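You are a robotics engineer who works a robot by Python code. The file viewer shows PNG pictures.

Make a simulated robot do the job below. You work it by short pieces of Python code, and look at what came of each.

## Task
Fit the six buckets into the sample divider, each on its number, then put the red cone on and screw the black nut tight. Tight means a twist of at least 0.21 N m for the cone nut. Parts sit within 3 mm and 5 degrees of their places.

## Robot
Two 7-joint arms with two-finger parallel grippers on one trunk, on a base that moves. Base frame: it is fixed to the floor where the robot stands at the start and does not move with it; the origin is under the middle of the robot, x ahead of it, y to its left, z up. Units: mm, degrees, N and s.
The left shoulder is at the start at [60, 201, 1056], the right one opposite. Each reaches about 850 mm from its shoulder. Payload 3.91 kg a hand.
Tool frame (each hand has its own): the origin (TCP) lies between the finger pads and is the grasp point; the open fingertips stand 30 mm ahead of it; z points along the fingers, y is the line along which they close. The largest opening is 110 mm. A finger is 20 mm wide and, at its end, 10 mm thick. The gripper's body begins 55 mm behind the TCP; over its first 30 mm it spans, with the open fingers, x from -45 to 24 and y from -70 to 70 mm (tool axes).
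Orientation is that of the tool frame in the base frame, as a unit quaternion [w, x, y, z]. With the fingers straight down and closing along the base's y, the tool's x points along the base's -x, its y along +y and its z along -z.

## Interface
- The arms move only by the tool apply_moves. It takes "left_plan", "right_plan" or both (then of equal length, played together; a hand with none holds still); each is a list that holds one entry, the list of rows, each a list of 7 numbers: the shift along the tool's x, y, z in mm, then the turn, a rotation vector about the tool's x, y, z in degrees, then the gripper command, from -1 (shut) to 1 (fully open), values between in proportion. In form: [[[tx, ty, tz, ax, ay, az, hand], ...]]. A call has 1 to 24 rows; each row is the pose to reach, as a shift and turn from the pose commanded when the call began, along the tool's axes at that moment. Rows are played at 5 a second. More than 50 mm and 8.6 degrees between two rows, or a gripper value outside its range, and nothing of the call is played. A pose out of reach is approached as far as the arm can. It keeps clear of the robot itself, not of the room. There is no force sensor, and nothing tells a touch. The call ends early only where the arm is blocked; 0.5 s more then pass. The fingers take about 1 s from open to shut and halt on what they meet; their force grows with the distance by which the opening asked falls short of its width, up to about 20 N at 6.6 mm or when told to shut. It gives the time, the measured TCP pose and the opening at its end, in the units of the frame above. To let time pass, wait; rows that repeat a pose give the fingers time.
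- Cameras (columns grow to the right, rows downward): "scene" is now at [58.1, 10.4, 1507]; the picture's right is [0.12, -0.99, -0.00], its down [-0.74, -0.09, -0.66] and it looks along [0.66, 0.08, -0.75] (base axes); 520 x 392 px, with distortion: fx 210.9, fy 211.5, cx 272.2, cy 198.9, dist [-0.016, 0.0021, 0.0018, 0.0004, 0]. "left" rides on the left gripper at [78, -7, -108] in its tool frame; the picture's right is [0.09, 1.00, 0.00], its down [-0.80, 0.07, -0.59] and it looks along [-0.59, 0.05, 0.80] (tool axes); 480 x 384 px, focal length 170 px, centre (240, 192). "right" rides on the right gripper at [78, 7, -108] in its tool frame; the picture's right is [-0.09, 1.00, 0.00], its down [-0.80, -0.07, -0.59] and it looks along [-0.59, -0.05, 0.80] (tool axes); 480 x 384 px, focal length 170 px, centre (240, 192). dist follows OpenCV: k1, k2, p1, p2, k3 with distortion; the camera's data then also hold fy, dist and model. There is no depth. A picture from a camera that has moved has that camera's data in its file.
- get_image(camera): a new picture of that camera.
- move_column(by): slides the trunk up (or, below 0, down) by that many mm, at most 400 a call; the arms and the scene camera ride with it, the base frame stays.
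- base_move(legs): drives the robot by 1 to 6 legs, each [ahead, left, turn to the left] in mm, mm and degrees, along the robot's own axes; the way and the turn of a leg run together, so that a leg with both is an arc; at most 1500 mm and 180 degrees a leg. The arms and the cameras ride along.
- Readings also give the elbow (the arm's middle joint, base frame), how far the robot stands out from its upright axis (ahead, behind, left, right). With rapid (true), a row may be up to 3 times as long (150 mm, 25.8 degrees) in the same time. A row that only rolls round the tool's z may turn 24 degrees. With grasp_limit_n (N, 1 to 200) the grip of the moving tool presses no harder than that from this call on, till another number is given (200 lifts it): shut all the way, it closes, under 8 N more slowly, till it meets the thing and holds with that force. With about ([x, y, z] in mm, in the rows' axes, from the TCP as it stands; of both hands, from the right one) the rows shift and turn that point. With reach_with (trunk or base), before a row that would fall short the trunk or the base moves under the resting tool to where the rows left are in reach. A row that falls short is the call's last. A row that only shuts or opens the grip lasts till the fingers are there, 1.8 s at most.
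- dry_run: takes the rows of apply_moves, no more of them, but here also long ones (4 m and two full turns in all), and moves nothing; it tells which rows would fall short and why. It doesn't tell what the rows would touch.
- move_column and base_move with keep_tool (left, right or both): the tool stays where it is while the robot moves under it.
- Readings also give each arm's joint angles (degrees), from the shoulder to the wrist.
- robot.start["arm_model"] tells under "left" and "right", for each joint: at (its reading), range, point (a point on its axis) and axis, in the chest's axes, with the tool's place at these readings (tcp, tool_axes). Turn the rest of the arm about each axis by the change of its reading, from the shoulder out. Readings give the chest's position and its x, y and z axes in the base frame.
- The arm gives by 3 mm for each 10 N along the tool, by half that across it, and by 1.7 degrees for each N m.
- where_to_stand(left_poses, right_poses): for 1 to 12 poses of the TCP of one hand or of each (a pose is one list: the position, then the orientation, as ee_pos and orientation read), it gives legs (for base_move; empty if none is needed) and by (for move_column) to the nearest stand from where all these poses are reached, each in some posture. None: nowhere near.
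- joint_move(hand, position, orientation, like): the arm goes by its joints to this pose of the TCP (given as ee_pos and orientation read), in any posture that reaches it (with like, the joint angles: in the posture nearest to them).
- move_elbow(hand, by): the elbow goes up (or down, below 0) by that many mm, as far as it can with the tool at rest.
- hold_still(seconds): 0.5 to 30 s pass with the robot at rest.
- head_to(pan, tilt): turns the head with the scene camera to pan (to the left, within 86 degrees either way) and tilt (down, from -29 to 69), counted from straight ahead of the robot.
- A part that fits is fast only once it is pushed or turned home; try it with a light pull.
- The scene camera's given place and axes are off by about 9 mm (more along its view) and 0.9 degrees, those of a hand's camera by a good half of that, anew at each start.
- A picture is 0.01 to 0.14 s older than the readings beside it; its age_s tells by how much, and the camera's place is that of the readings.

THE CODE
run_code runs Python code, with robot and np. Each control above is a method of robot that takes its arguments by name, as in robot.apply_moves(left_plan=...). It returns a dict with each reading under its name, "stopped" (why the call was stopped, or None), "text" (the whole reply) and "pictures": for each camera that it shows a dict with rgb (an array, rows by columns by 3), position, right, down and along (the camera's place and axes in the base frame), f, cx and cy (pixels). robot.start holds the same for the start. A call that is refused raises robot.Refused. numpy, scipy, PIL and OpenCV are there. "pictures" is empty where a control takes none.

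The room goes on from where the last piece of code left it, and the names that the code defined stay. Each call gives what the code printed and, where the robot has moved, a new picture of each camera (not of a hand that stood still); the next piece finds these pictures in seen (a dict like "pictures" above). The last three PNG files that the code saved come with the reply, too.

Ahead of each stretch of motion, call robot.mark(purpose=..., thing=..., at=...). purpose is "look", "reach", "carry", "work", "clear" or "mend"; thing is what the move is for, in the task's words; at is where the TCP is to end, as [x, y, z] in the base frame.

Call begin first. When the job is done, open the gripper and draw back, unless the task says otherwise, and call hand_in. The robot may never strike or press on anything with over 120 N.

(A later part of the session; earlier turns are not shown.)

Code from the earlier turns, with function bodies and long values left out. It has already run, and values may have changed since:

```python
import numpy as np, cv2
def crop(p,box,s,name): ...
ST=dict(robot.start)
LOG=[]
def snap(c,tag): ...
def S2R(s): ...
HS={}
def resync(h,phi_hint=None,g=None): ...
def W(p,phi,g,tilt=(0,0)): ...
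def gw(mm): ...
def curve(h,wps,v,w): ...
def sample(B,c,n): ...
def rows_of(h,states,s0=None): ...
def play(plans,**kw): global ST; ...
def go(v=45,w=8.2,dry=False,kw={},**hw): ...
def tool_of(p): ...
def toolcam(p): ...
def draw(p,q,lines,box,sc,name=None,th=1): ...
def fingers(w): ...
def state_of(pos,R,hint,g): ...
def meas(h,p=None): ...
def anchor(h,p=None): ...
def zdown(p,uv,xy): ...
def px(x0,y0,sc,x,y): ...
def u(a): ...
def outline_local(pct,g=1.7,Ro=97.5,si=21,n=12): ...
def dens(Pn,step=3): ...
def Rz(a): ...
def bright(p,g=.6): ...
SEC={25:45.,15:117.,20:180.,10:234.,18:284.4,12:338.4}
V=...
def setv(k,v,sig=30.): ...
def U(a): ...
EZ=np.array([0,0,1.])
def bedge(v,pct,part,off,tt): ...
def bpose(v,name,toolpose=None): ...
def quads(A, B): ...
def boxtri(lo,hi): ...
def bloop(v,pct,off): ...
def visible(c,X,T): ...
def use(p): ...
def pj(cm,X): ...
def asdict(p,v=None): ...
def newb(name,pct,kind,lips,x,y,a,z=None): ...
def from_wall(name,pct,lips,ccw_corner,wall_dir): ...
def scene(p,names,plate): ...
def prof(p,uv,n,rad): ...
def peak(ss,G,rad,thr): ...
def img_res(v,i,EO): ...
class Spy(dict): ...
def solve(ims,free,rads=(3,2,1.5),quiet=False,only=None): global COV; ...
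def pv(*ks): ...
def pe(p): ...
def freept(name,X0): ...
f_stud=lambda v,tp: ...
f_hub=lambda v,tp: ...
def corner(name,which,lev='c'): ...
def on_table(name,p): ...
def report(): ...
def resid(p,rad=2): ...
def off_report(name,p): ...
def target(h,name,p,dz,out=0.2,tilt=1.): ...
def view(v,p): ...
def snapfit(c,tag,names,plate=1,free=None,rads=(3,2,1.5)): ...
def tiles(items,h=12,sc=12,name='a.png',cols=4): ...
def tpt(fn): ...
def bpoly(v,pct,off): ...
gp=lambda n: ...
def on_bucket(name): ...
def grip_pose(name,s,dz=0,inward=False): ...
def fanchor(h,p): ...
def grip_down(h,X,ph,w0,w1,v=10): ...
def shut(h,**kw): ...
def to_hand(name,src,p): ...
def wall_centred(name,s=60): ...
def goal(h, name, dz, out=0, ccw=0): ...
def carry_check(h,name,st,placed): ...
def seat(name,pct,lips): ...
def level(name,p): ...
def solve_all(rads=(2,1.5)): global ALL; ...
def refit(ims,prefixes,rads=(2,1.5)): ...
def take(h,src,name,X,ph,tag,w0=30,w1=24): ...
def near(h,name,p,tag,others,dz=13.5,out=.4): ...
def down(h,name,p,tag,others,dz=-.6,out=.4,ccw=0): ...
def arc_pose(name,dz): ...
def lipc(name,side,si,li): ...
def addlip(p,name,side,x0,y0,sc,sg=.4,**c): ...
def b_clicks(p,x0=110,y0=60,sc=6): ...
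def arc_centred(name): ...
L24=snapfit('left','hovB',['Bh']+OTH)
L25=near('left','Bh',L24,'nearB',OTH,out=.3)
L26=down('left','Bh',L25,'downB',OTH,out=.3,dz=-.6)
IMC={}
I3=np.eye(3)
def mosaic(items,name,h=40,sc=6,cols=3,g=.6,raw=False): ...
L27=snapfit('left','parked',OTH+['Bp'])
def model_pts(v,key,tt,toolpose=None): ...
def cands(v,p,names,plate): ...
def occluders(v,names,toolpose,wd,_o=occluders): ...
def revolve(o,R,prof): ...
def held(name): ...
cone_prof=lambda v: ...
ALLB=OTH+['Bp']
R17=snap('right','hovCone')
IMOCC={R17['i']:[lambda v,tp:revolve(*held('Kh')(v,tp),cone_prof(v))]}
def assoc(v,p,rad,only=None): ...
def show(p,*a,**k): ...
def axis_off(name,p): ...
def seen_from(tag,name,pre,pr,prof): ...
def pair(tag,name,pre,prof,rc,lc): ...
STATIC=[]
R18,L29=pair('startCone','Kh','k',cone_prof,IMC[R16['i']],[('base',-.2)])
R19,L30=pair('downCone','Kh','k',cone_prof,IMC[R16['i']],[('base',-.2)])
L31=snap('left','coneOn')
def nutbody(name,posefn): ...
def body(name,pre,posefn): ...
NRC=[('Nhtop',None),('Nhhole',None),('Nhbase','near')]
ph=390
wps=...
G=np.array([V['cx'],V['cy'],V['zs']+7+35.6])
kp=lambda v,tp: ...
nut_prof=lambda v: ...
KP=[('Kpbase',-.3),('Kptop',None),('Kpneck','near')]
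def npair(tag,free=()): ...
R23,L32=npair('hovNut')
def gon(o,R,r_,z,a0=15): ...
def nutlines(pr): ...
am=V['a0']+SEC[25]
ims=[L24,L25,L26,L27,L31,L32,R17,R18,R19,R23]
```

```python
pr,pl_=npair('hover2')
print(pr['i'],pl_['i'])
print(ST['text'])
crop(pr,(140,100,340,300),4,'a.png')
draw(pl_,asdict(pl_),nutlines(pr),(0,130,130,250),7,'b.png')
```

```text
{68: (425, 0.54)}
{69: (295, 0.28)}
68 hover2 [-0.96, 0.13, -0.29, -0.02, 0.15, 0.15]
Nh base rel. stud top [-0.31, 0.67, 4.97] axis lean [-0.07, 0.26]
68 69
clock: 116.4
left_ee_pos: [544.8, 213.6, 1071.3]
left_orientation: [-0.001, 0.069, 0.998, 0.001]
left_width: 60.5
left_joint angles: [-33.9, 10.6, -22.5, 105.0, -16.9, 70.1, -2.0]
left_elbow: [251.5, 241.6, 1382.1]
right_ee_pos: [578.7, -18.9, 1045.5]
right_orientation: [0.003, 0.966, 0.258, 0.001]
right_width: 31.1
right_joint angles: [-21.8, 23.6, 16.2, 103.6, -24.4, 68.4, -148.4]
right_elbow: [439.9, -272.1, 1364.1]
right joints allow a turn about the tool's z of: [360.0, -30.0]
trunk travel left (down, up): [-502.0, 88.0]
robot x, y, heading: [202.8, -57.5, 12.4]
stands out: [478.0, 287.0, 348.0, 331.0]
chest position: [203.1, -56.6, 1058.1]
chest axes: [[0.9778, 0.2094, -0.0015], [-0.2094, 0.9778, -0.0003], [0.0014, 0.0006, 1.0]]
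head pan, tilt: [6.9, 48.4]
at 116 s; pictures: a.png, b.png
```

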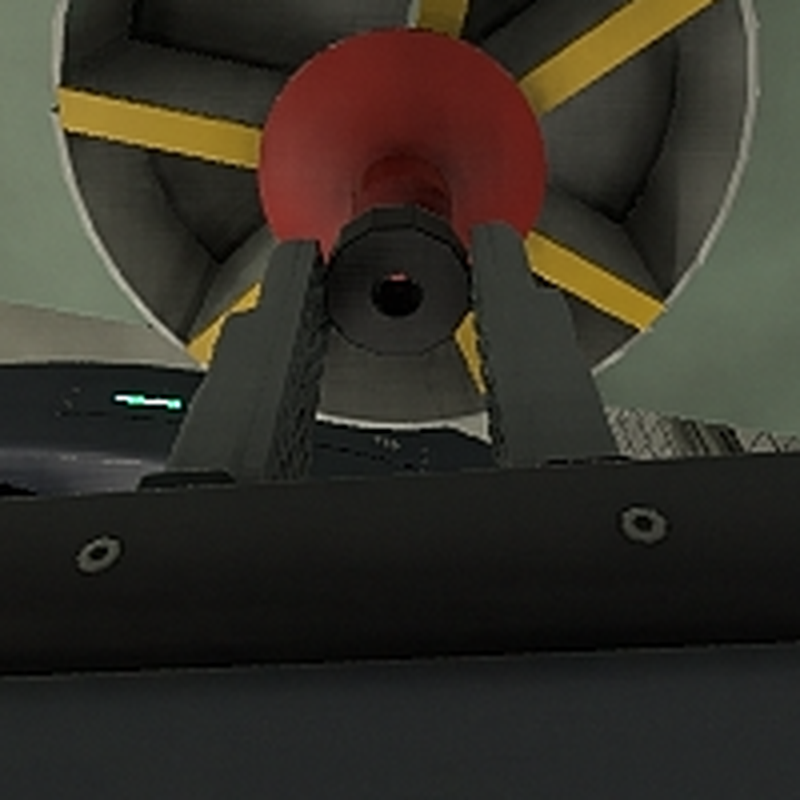

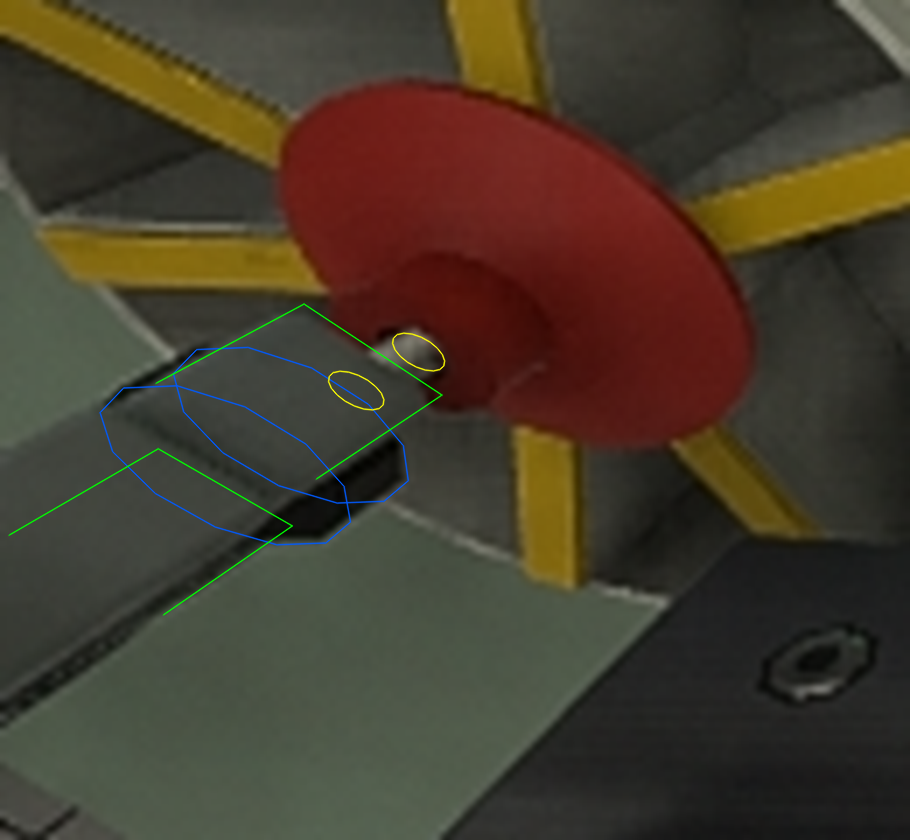

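```python
s=HS['right'].copy()
robot.mark(purpose='carry',thing='black nut',at=[580.1,-19.3,1038.0])
rows=[s+np.r_[0.35,-0.65,-2,0,0,0,0], s+np.r_[0.35,-0.65,-4.2,0,0,0,0], s+np.r_[0.35,-0.65,-6.2,0,0,0,0], s+np.r_[0.35,-0.65,-7.5,0,0,0,0]]
play({'right':np.array(rows)})
pr,pl_=npair('on_stud')
cm,(t,Rt)=view(V,pr); print('fit tool',np.round(t,2))
crop(pr,(140,100,340,300),4,'a.png')
draw(pl_,asdict(pl_),nutlines(pr),(0,130,130,250),7,'b.png')
```

```text
right t 117.6 cmd [ 580.5  -20.  1039.9  390.     0.     0. ] meas [ 580.5  -20.3 1038.2  389.9   -0.3   -0.2] w 31.1 q [-21.4, 24.0, 15.9, 104.5, -24.8, 67.1, -148.3] elbow [437.7, -272.3, 1364.3]
{70: (412, 0.58)}
{71: (297, 0.27)}
70 on_stud [-1.44, -0.8, -0.3, -0.05, 0.14, 0.14]
Nh base rel. stud top [0.34, -0.84, -2.64] axis lean [-0.01, 0.31]
fit tool [ 580.   -20.1 1037.8]
at 118 s; pictures: scene, right, a.png, b.png
```

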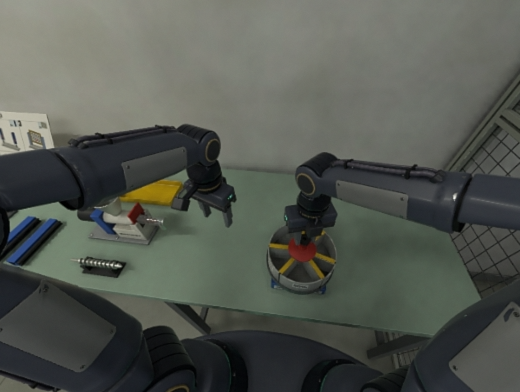

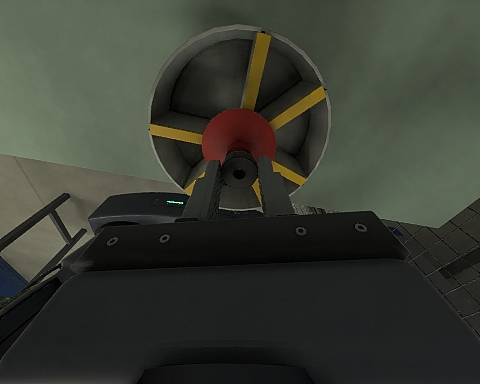

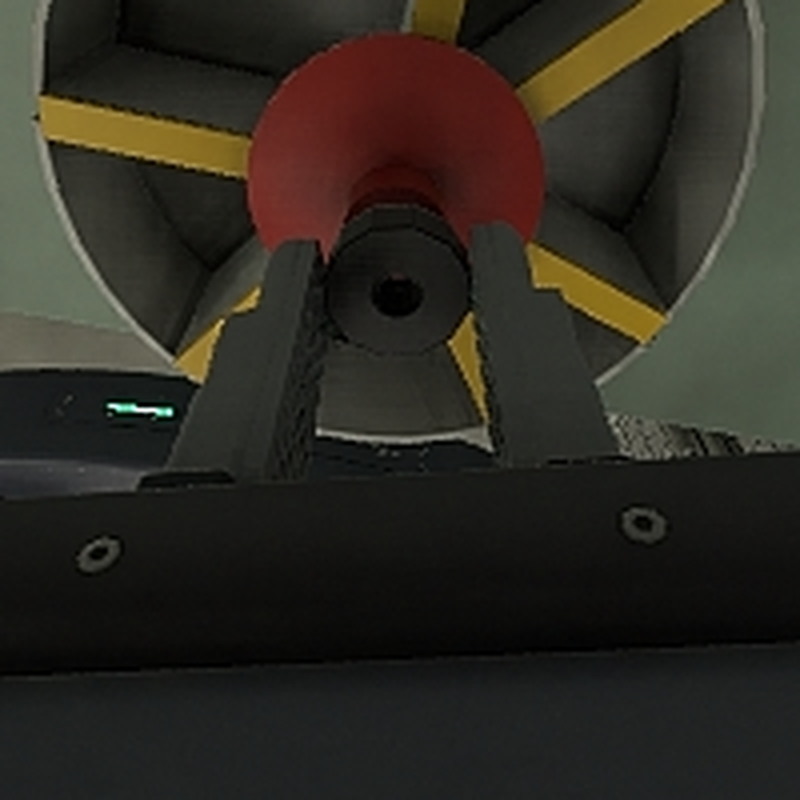

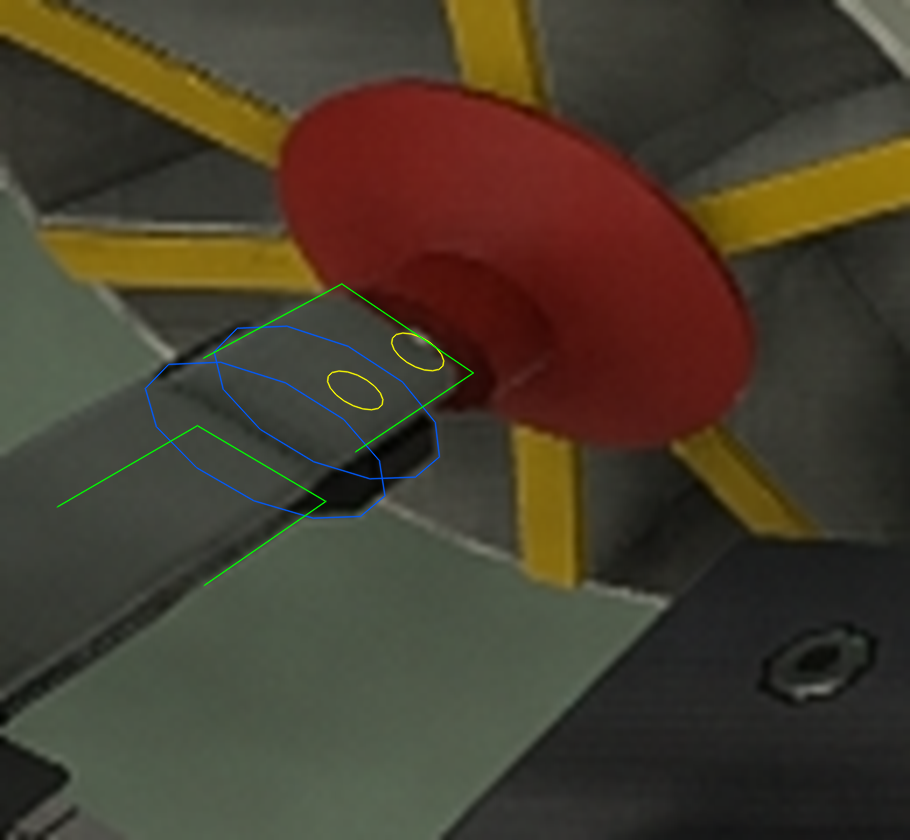

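```python
s=HS['right'].copy()
robot.mark(purpose='carry',thing='black nut',at=[580.1,-19.3,1034.8])
rows=[s+np.r_[-0.2,0.45,-1.5,0,0,0,0], s+np.r_[-0.2,0.45,-3,0,0,0,0]]
play({'right':np.array(rows)})
pr0=pr
pr,pl_=npair('on_stud2')
cm,(t,Rt)=view(V,pr); print('fit tool',np.round(t,2))
crop(pr,(190,120,290,220),8,'a.png')
draw(pl_,asdict(pl_),nutlines(pr),(0,130,130,250),7,'b.png')
```

```text
right t 118.3 cmd [ 580.3  -19.5 1036.9  390.     0.     0. ] meas [ 580.9  -19.  1035.   389.8   -0.2   -0.2] w 31.1 q [-21.5, 24.3, 15.9, 104.6, -25.0, 66.6, -148.0] elbow [442.1, -269.3, 1366.7]
{72: (410, 0.56)}
{73: (291, 0.28)}
72 on_stud2 [-1.36, -0.11, 0.51, -0.01, 0.16, 0.19]
Nh base rel. stud top [0.09, 0.09, -5.69] axis lean [-0.19, 0.25]
fit tool [ 579.6  -19.2 1034.8]
at 118 s; pictures: scene, a.png, b.png
```

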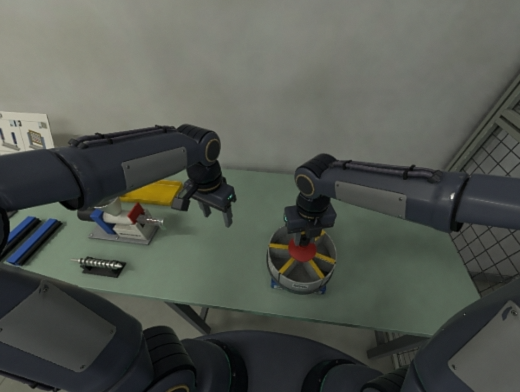

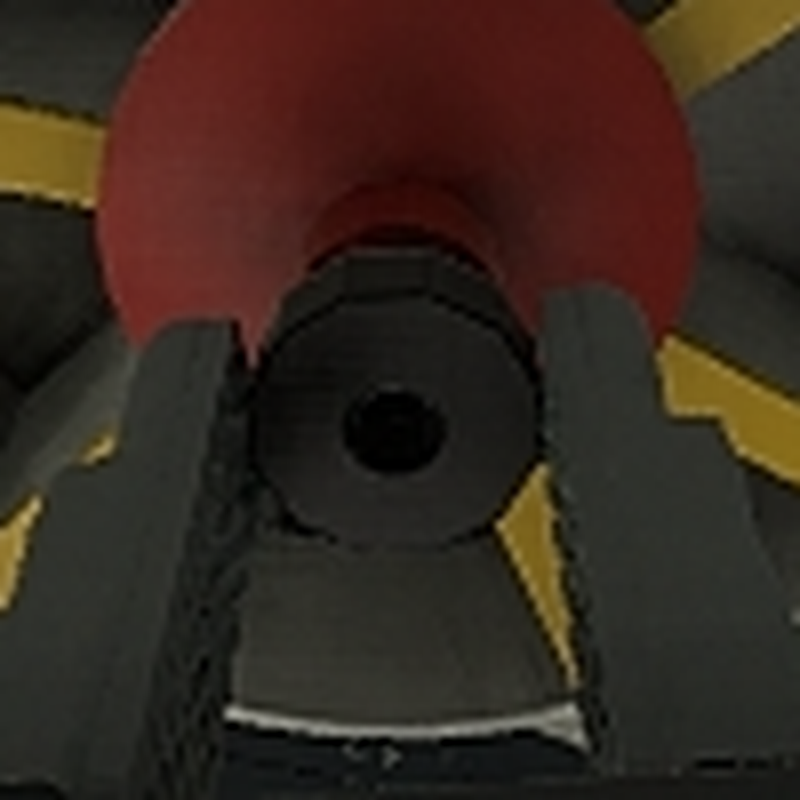

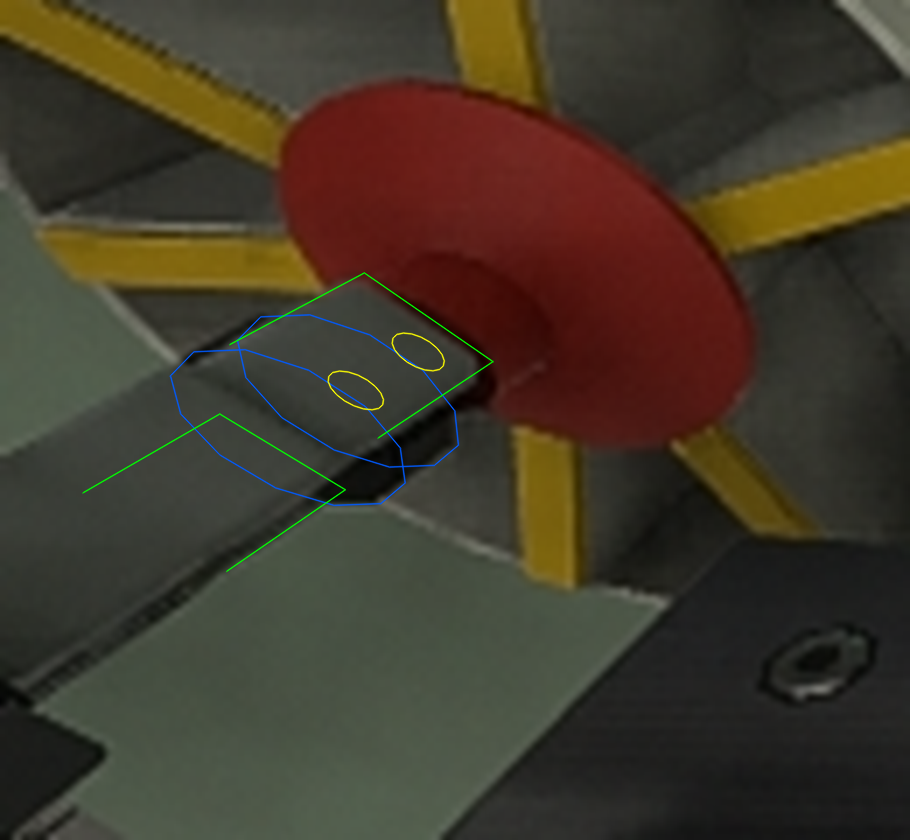

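```python
s=HS['right'].copy()
robot.mark(purpose='carry',thing='black nut',at=[580.1,-19.3,1031.8])
rows=[s+np.r_[0,0,-1.5,0,0,0,0], s+np.r_[0,0,-3,0,0,0,0]]
play({'right':np.array(rows)})
pr1=pr
pr,pl_=npair('on_stud3')
cm,(t,Rt)=view(V,pr); print('fit tool',np.round(t,2))
crop(pr,(190,120,290,220),8,'a.png')
draw(pl_,asdict(pl_),nutlines(pr),(0,130,130,250),7,'b.png')
```

```text
right t 119.0 cmd [ 580.3  -19.5 1033.9  390.     0.     0. ] meas [ 579.6  -20.3 1031.9  389.8   -0.2   -0.3] w 30.9 q [-21.3, 24.4, 15.8, 105.1, -25.1, 66.0, -147.9] elbow [442.6, -270.4, 1364.4]
{74: (409, 0.62)}
{75: (289, 0.28)}
74 on_stud3 [-0.4, 0.59, -1.22, -0.01, 0.17, 0.17]
Nh base rel. stud top [0.49, -0.49, -8.32] axis lean [-0.18, 0.1]
fit tool [ 580.   -19.9 1032.1]
at 119 s; pictures: scene, a.png, b.png
```

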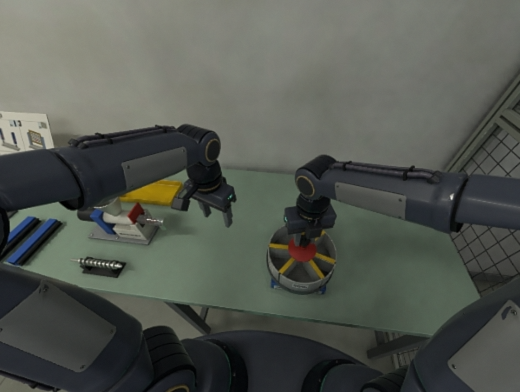

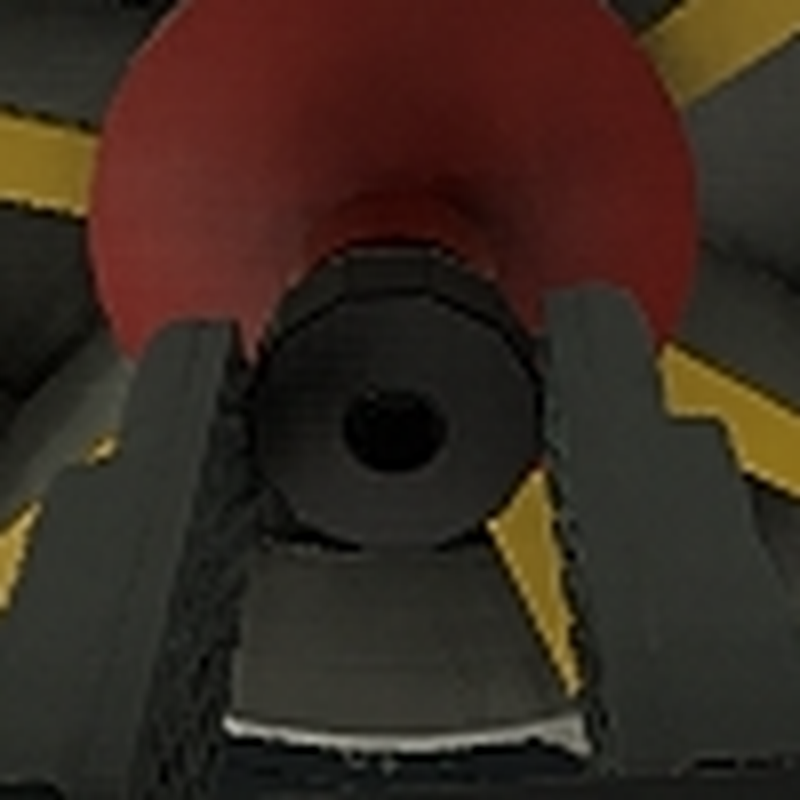

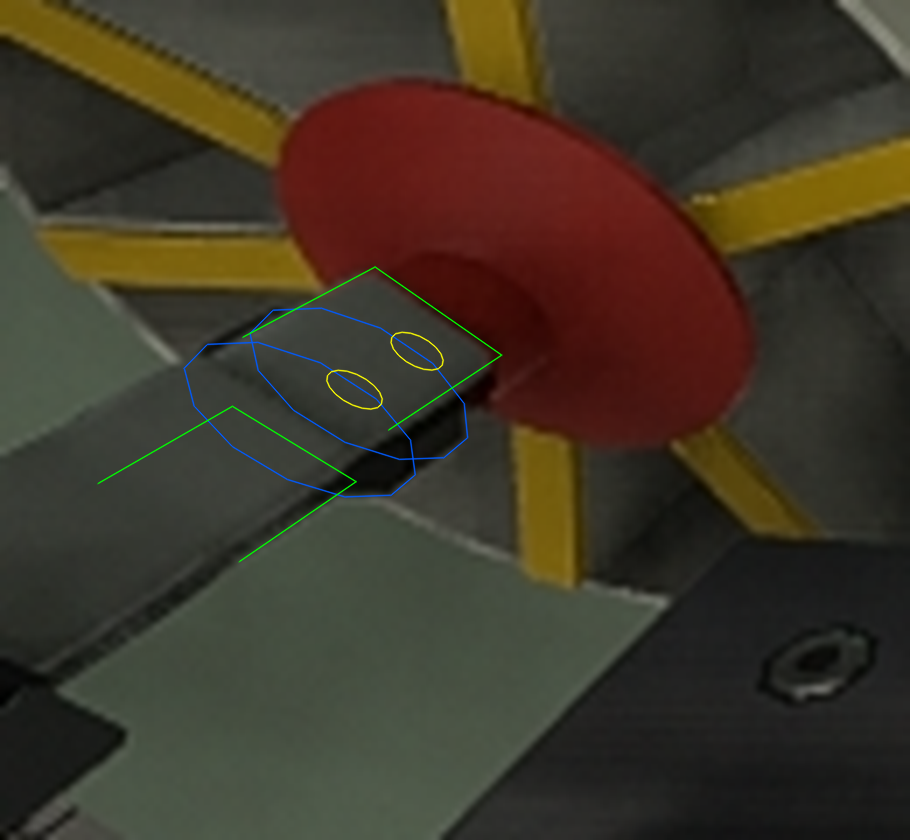

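```python
s=HS['right'].copy()
robot.mark(purpose='work',thing='black nut',at=[580.1,-19.3,1029.6])
rows=[s+np.r_[0,0.1,-1.3,0,0,0,0], s+np.r_[-0.1,0.15,-2.5,0,0,0,0]]
play({'right':np.array(rows)})
pr2=pr; pl2=pl_
pr,pl_=npair('on_stud4')
cm,(t,Rt)=view(V,pr); print('fit tool',np.round(t,2))
crop(pr,(190,120,290,220),8,'a.png')
draw(pl_,asdict(pl_),nutlines(pr),(0,130,130,250),7,'b.png')
```

```text
right t 119.4 cmd [ 580.2  -19.4 1031.4  390.     0.     0. ] meas [ 579.6  -20.3 1031.9  389.8   -0.2   -0.3] w 31.0 q [-21.3, 24.4, 15.8, 105.1, -25.2, 66.0, -148.0] elbow [442.6, -270.4, 1364.4]
{76: (409, 0.6)}
{77: (292, 0.29)}
76 on_stud4 [-0.36, 0.56, -1.13, -0.0, 0.16, 0.16]
Nh base rel. stud top [0.51, -0.42, -8.26] axis lean [-0.22, 0.09]
fit tool [ 580.   -19.8 1032.2]
at 119 s; pictures: scene, a.png, b.png
```

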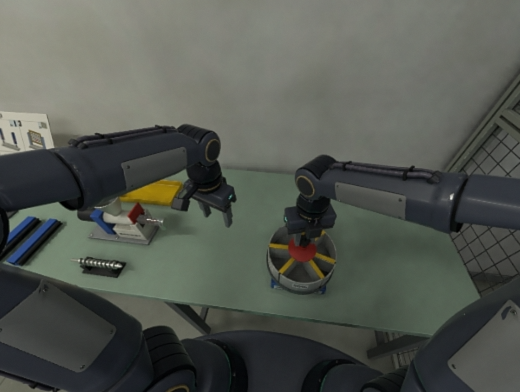

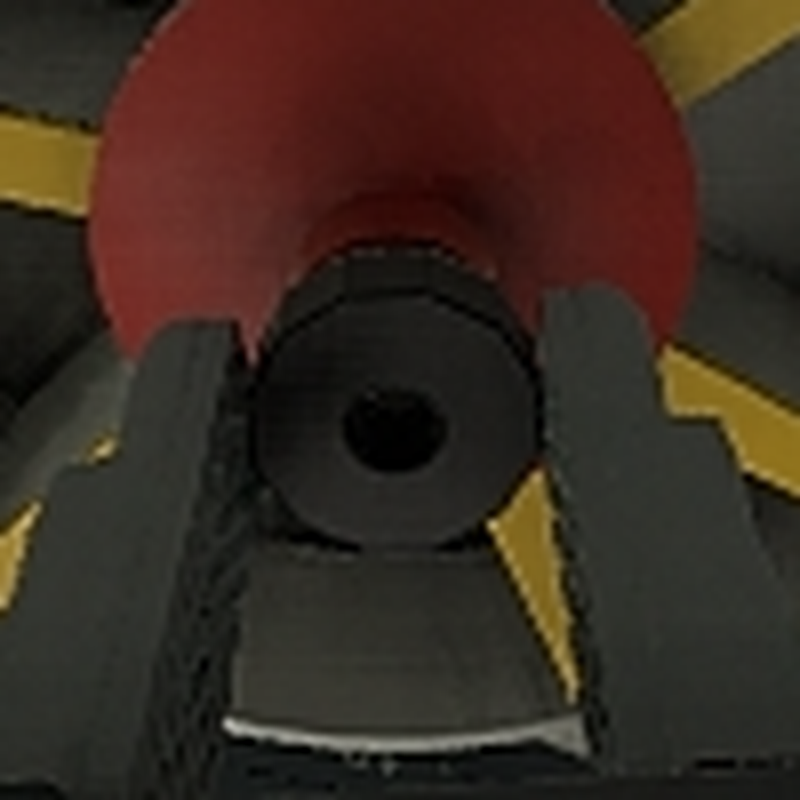

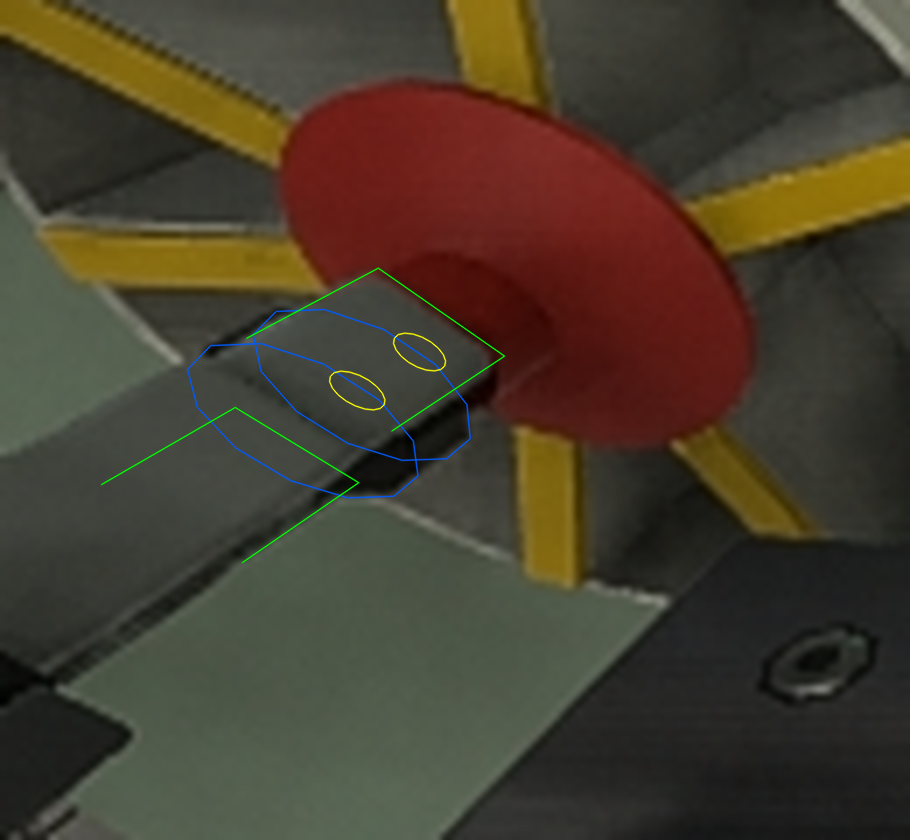

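```python
s=HS['right'].copy()
robot.mark(purpose='work',thing='black nut',at=[580.1,-19.3,1031.5])
def roll(h,dphi,step=20.,**kw):
    s=HS[h].copy(); n=int(np.ceil(abs(dphi)/step-1e-9))
    return play({h:np.array([s+np.r_[0,0,0,dphi*(k+1)/n,0,0,0] for k in range(n)])},**kw)
print(np.round(rows_of('right',[s+np.r_[0,0,0,-15,0,0,0]]),3))
roll('right',-90,15)
pr3=pr; pl3=pl_
pr,pl_=npair('turn90')
cm,(t,Rt)=view(V,pr); print('fit tool',np.round(t,2), state_of(t,Rt,HS['right'][3],-1))
crop(pr,(140,20,340,220),4,'a.png')
draw(pl_,asdict(pl_),nutlines(pr),(0,130,130,250),7,'b.png')
crop(pl_,(0,130,130,250),7,'c.png')
```

```text
[[ 0.  0.  0.  0.  0. 15. -1.]]
right t 121.0 cmd [ 580.2  -19.4 1031.4  300.     0.     0. ] meas [ 580.7  -17.5 1032.5  300.3   -0.4   -0.4] w 31.0 q [-35.3, 23.8, -1.7, 104.9, -18.4, 63.8, -64.5] elbow [417.9, -251.5, 1377.7]
{78: (463, 0.56)}
{79: (287, 0.29)}
78 turn90 [-0.55, -1.44, -0.07, 0.18, 0.09, 0.15]
Nh base rel. stud top [0.36, -0.24, -8.73] axis lean [-0.38, 0.22]
fit tool [ 580.1  -18.9 1031.7] [ 580.1  -18.9 1031.7  300.4   -0.1   -0.3   -1. ]
at 121 s; pictures: scene, right, a.png, b.png, c.png
```

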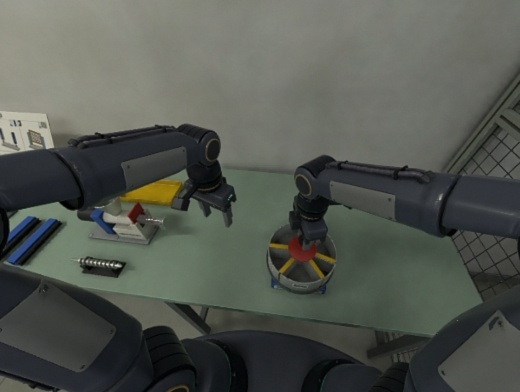

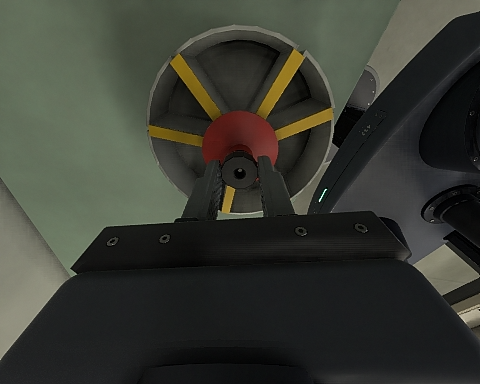

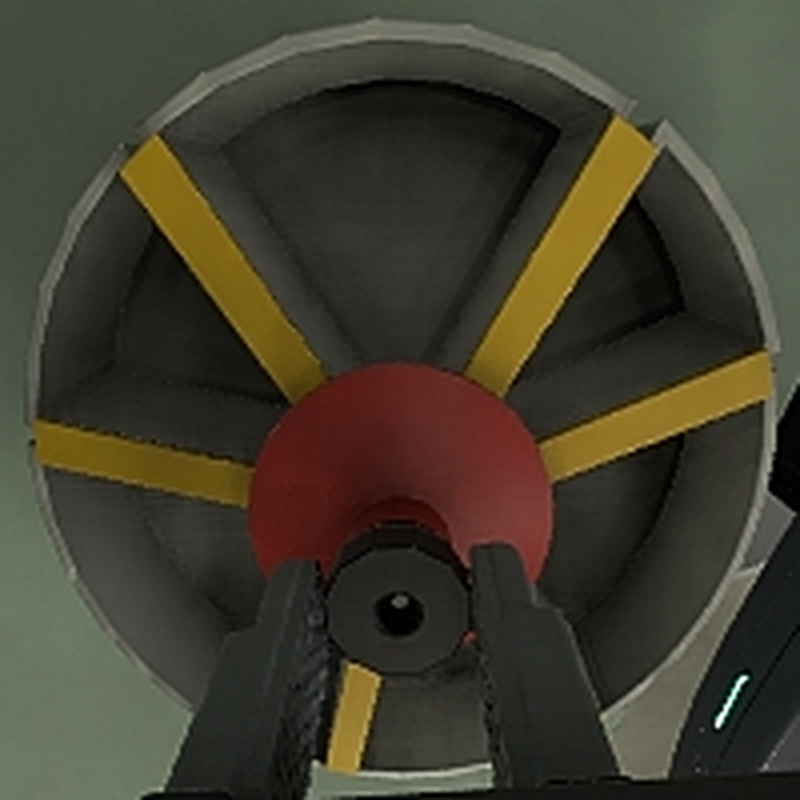

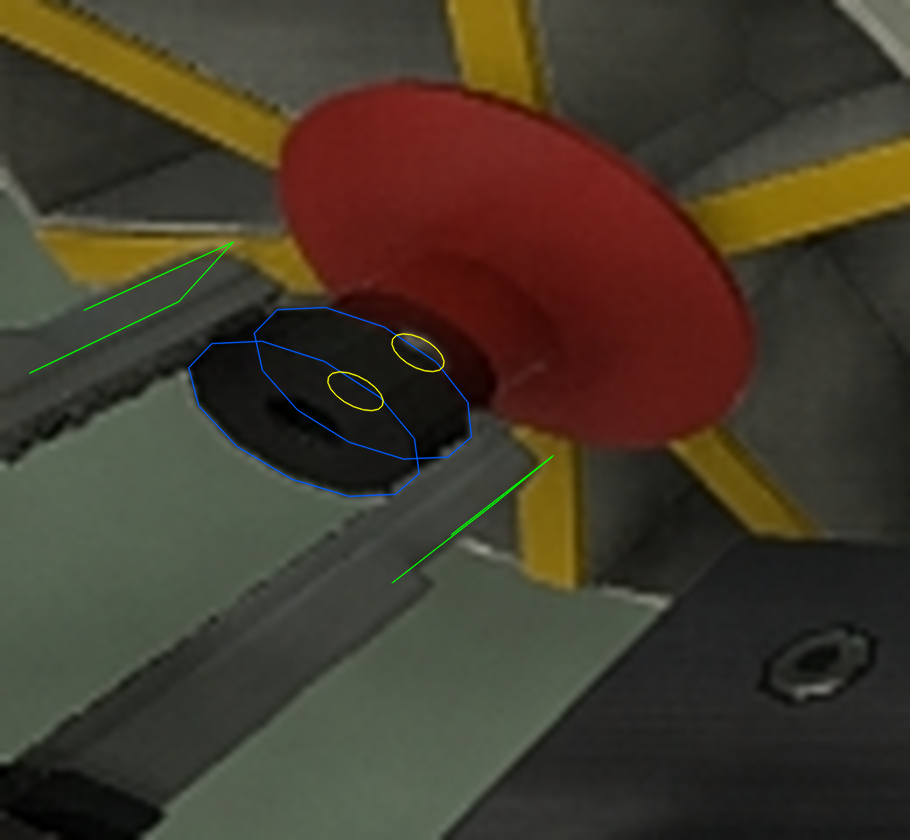

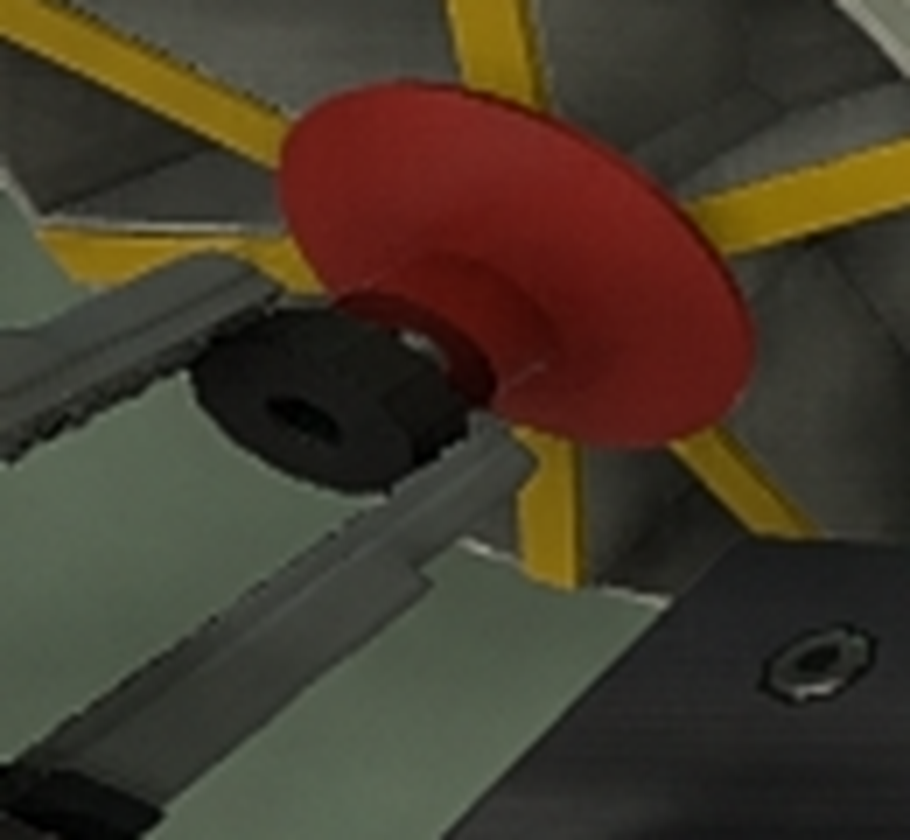

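```python
robot.mark(purpose='work',thing='black nut',at=[580.1,-19.3,1030.5])
roll('right',-210,21)
pr4=pr; pl4=pl_
pr,pl_=npair('turn300')
cm,(t,Rt)=view(V,pr); print('fit tool',np.round(t,2), state_of(t,Rt,HS['right'][3],-1)); print(ST["right joints allow a turn about the tool's z of"])
crop(pr,(140,20,340,220),4,'a.png')
draw(pl_,asdict(pl_),nutlines(pr),(0,130,130,250),7,'b.png')
crop(pl_,(0,130,130,250),7,'c.png')
```

```text
right t 123.4 cmd [ 580.2  -19.4 1031.4   90.     0.     0. ] meas [ 581.5  -20.1 1031.5   90.3   -0.3   -0.2] w 31.0 q [-70.2, 31.9, -48.5, 104.9, 5.4, 61.6, 123.4] elbow [349.2, -173.2, 1385.8]
{80: (450, 0.68)}
{81: (278, 0.31)}
80 turn300 [-1.29, 0.33, -1.57, -0.13, 0.14, 0.05]
Nh base rel. stud top [0.6, -0.09, -9.68] axis lean [-0.04, 0.36]
fit tool [ 580.6  -19.7 1030.8] [ 580.6  -19.7 1030.8   90.4   -0.5   -0.1   -1. ]
[100.0, -330.0]
at 123 s; pictures: scene, right, a.png, b.png, c.png
```

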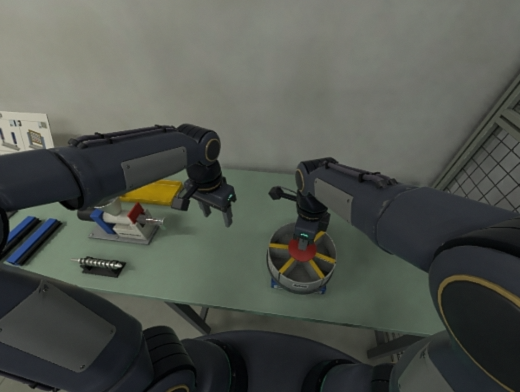

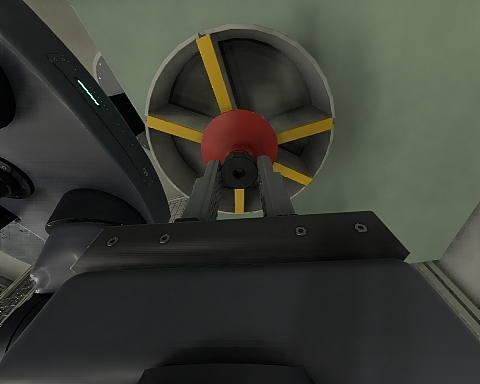

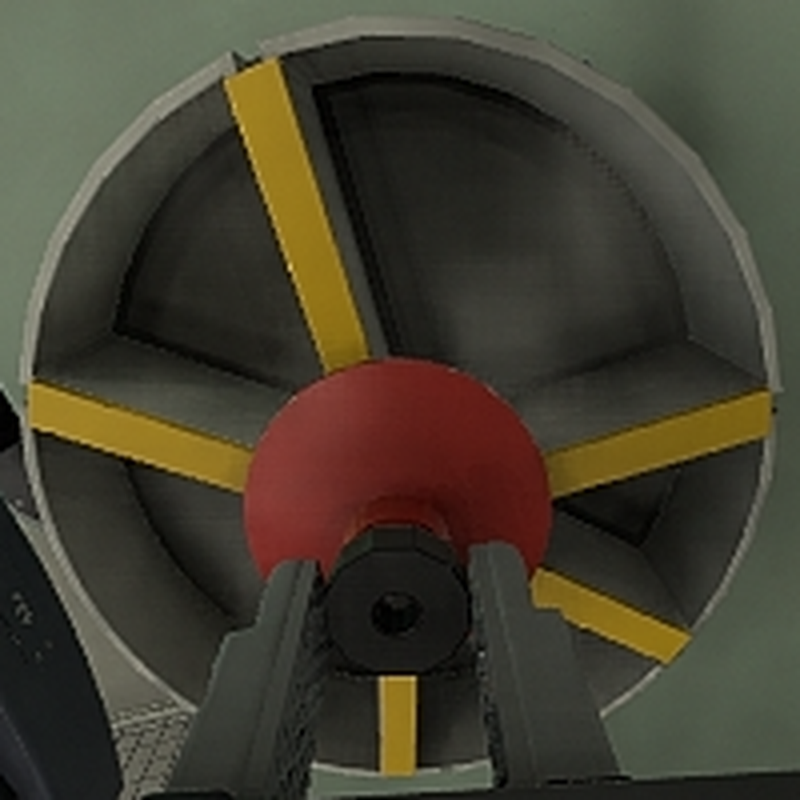

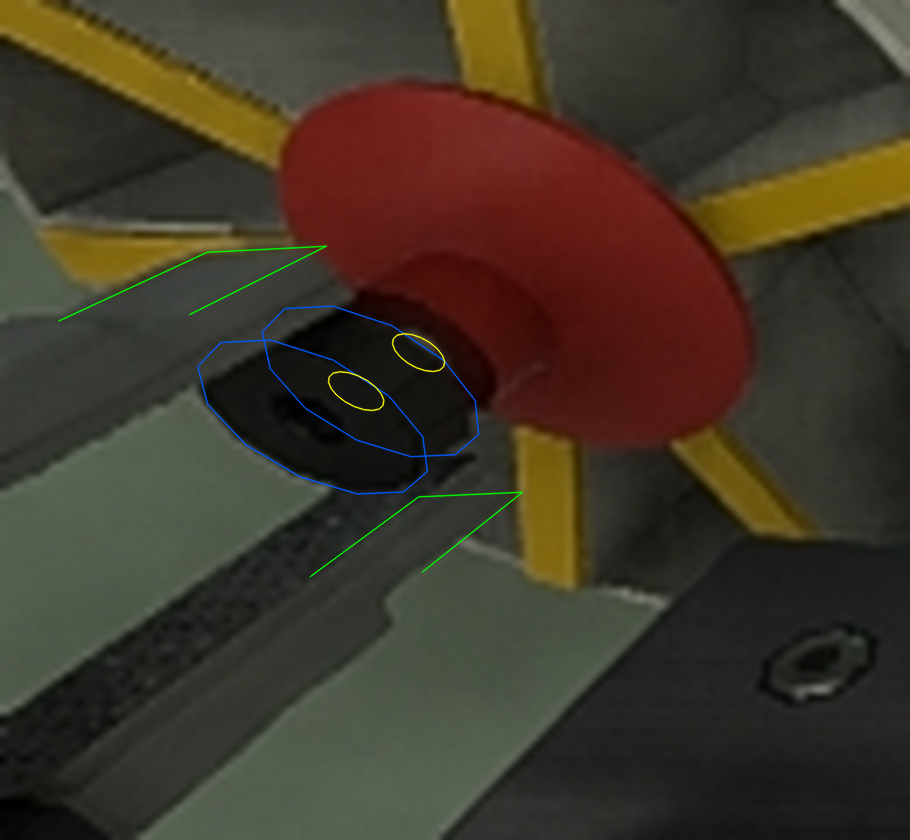

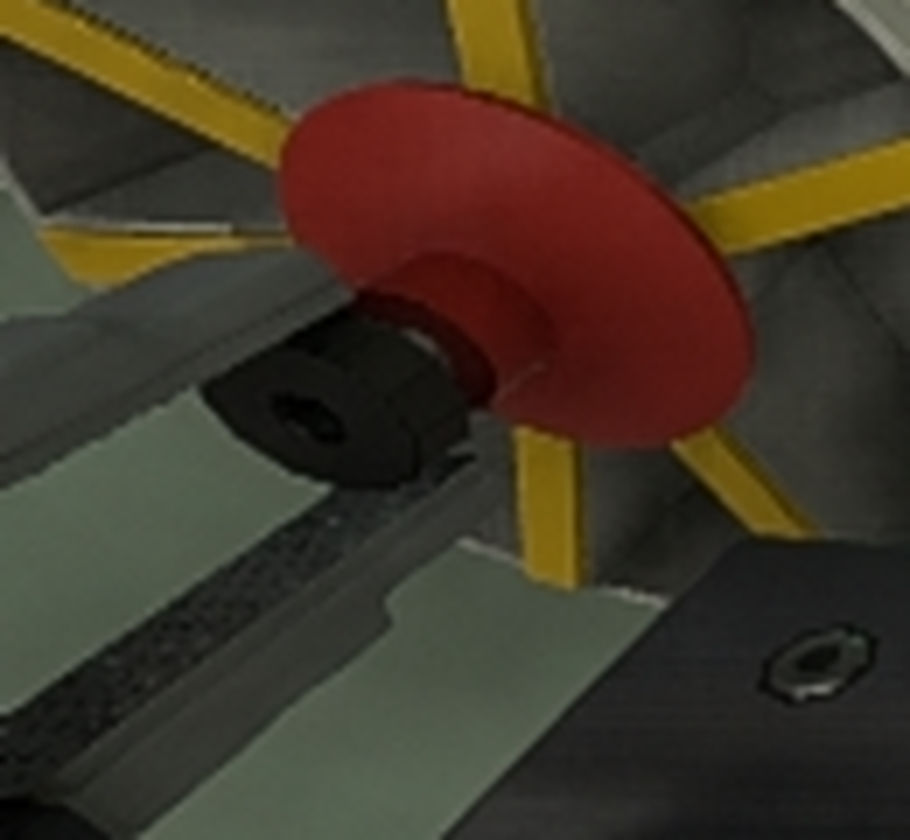

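```python
def regrip(back,dz=0.,op=42):
    s=HS['right'].copy(); o=s.copy(); o[6]=gw(op); o[2]+=dz
    n=int(np.ceil(back/23.5)); rows=[]
    o0=s.copy(); o0[6]=gw(op); rows.append(o0)
    if abs(dz)>0:
        a=o.copy(); a[3]+=8; rows.append(a); n=int(np.ceil((back-8)/23.5)); rows+=[o+np.r_[0,0,0,8+(back-8)*(k+1)/n,0,0,0] for k in range(n)]
    else: rows+=[o+np.r_[0,0,0,back*(k+1)/n,0,0,0] for k in range(n)]
    return play({'right':np.array(rows)})
robot.mark(purpose='reach',thing='black nut',at=[580.1,-19.3,1029.4])
r=regrip(300)
pr5=pr; pl5=pl_
pr,pl_=npair('back1')
cm,(t,Rt)=view(V,pr); print('fit tool',np.round(t,2), state_of(t,Rt,HS['right'][3],-1)); print(ST["right joints allow a turn about the tool's z of"])
crop(pr,(190,120,290,220),8,'a.png')
crop(pl_,(0,130,130,250),7,'c.png')
```

```text
right t 127.1 cmd [ 580.2  -19.4 1031.4  390.     0.     0. ] meas [ 579.1  -18.7 1029.2  390.    -0.2   -0.2] w 41.7 q [-21.6, 24.6, 15.4, 105.2, -25.0, 65.8, -148.4] elbow [442.6, -270.5, 1363.2]
{82: (418, 0.61)}
{83: (284, 0.3)}
82 back1 [-1.73, -0.59, 0.34, -0.01, 0.18, -0.02]
Nh base rel. stud top [-0.09, -0.49, -11.4] axis lean [-0.05, 0.27]
fit tool [ 579.5  -19.8 1029. ] [ 579.5  -19.8 1029.   390.2   -0.3    0.    -1. ]
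[360.0, -30.0]
at 127 s; pictures: scene, right, a.png, c.png
```

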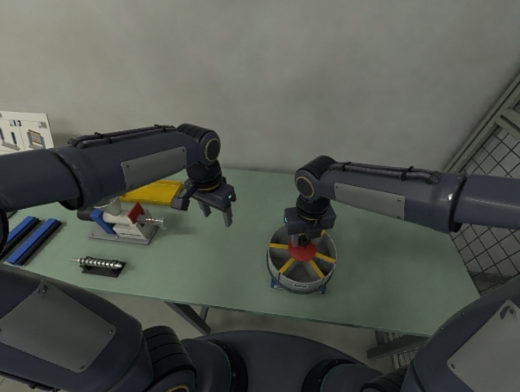

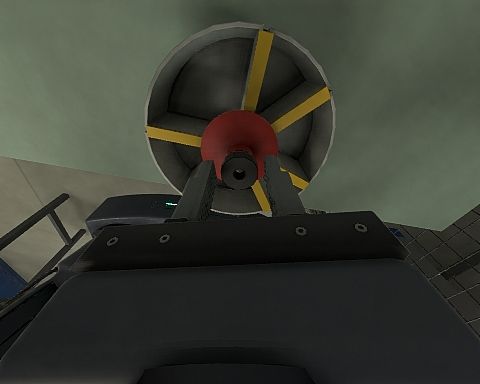

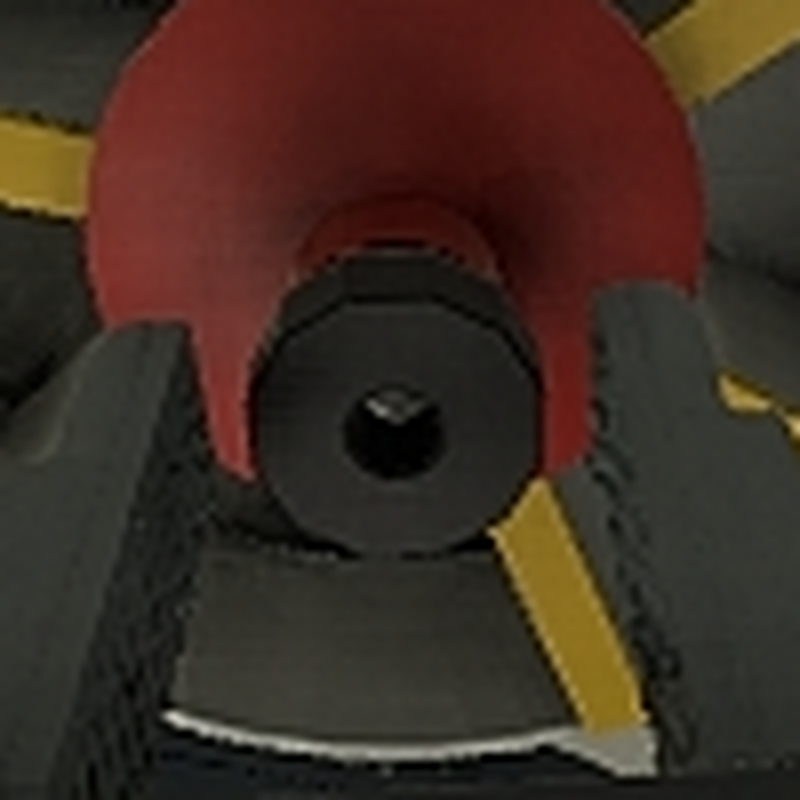

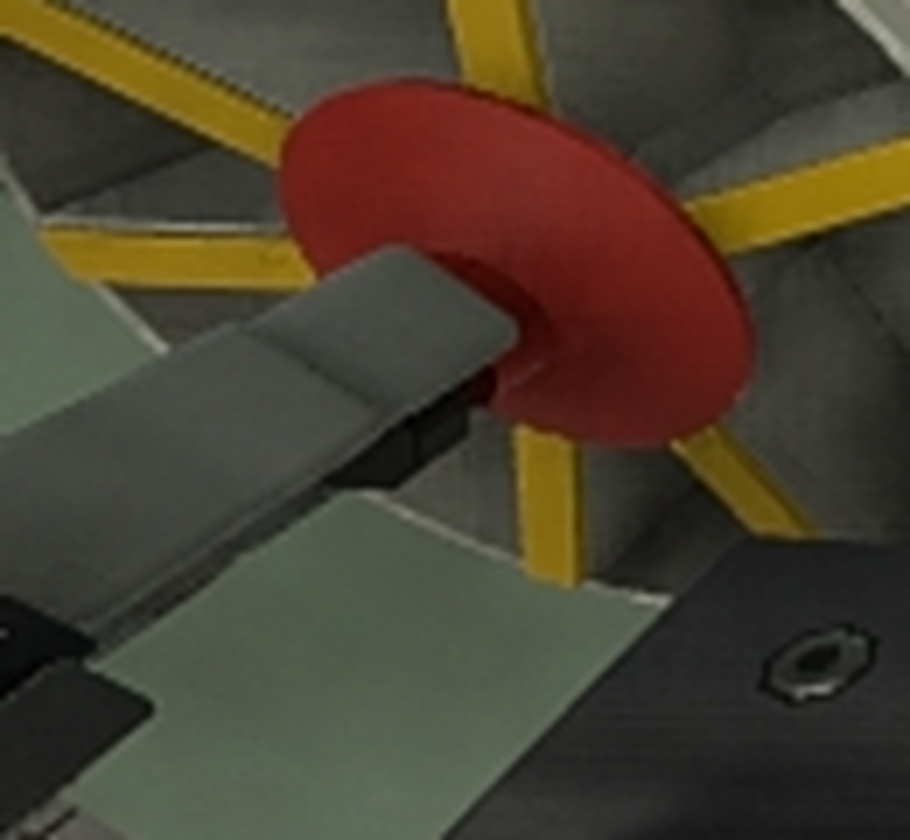

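```python
robot.mark(purpose='work',thing='black nut',at=[580.1,-19.3,1028.0])
s=HS['right'].copy(); s[6]=-1
rows=[s]+[s+np.r_[0,0,0,-270*(k+1)/13,0,0,0] for k in range(13)]
play({'right':np.array(rows)})
pr6=pr; pl6=pl_
pr,pl_=npair('turn570')
cm,(t,Rt)=view(V,pr); print('fit tool',np.round(t,2), state_of(t,Rt,HS['right'][3],-1)); print(ST["right joints allow a turn about the tool's z of"])
crop(pr,(190,120,290,220),8,'a.png')
crop(pl_,(0,130,130,250),7,'c.png')
```

```text
right t 130.8 cmd [ 580.2  -19.4 1031.4  120.     0.     0. ] meas [ 580.3  -20.1 1028.6  119.6   -0.6   -0.2] w 29.9 q [-65.2, 29.6, -41.2, 105.1, 0.6, 61.1, 98.4] elbow [364.8, -187.1, 1385.3]
{84: (413, 0.57)}
{85: (286, 0.29)}
84 turn570 [-1.06, -0.03, -0.16, -0.22, 0.04, 0.09]
Nh base rel. stud top [0.8, -0.48, -11.97] axis lean [-0.07, 0.65]
fit tool [ 581.   -19.9 1028.5] [ 581.   -19.9 1028.5  119.6   -0.7   -0.1   -1. ]
[130.0, -300.0]
at 131 s; pictures: scene, right, a.png, c.png
```

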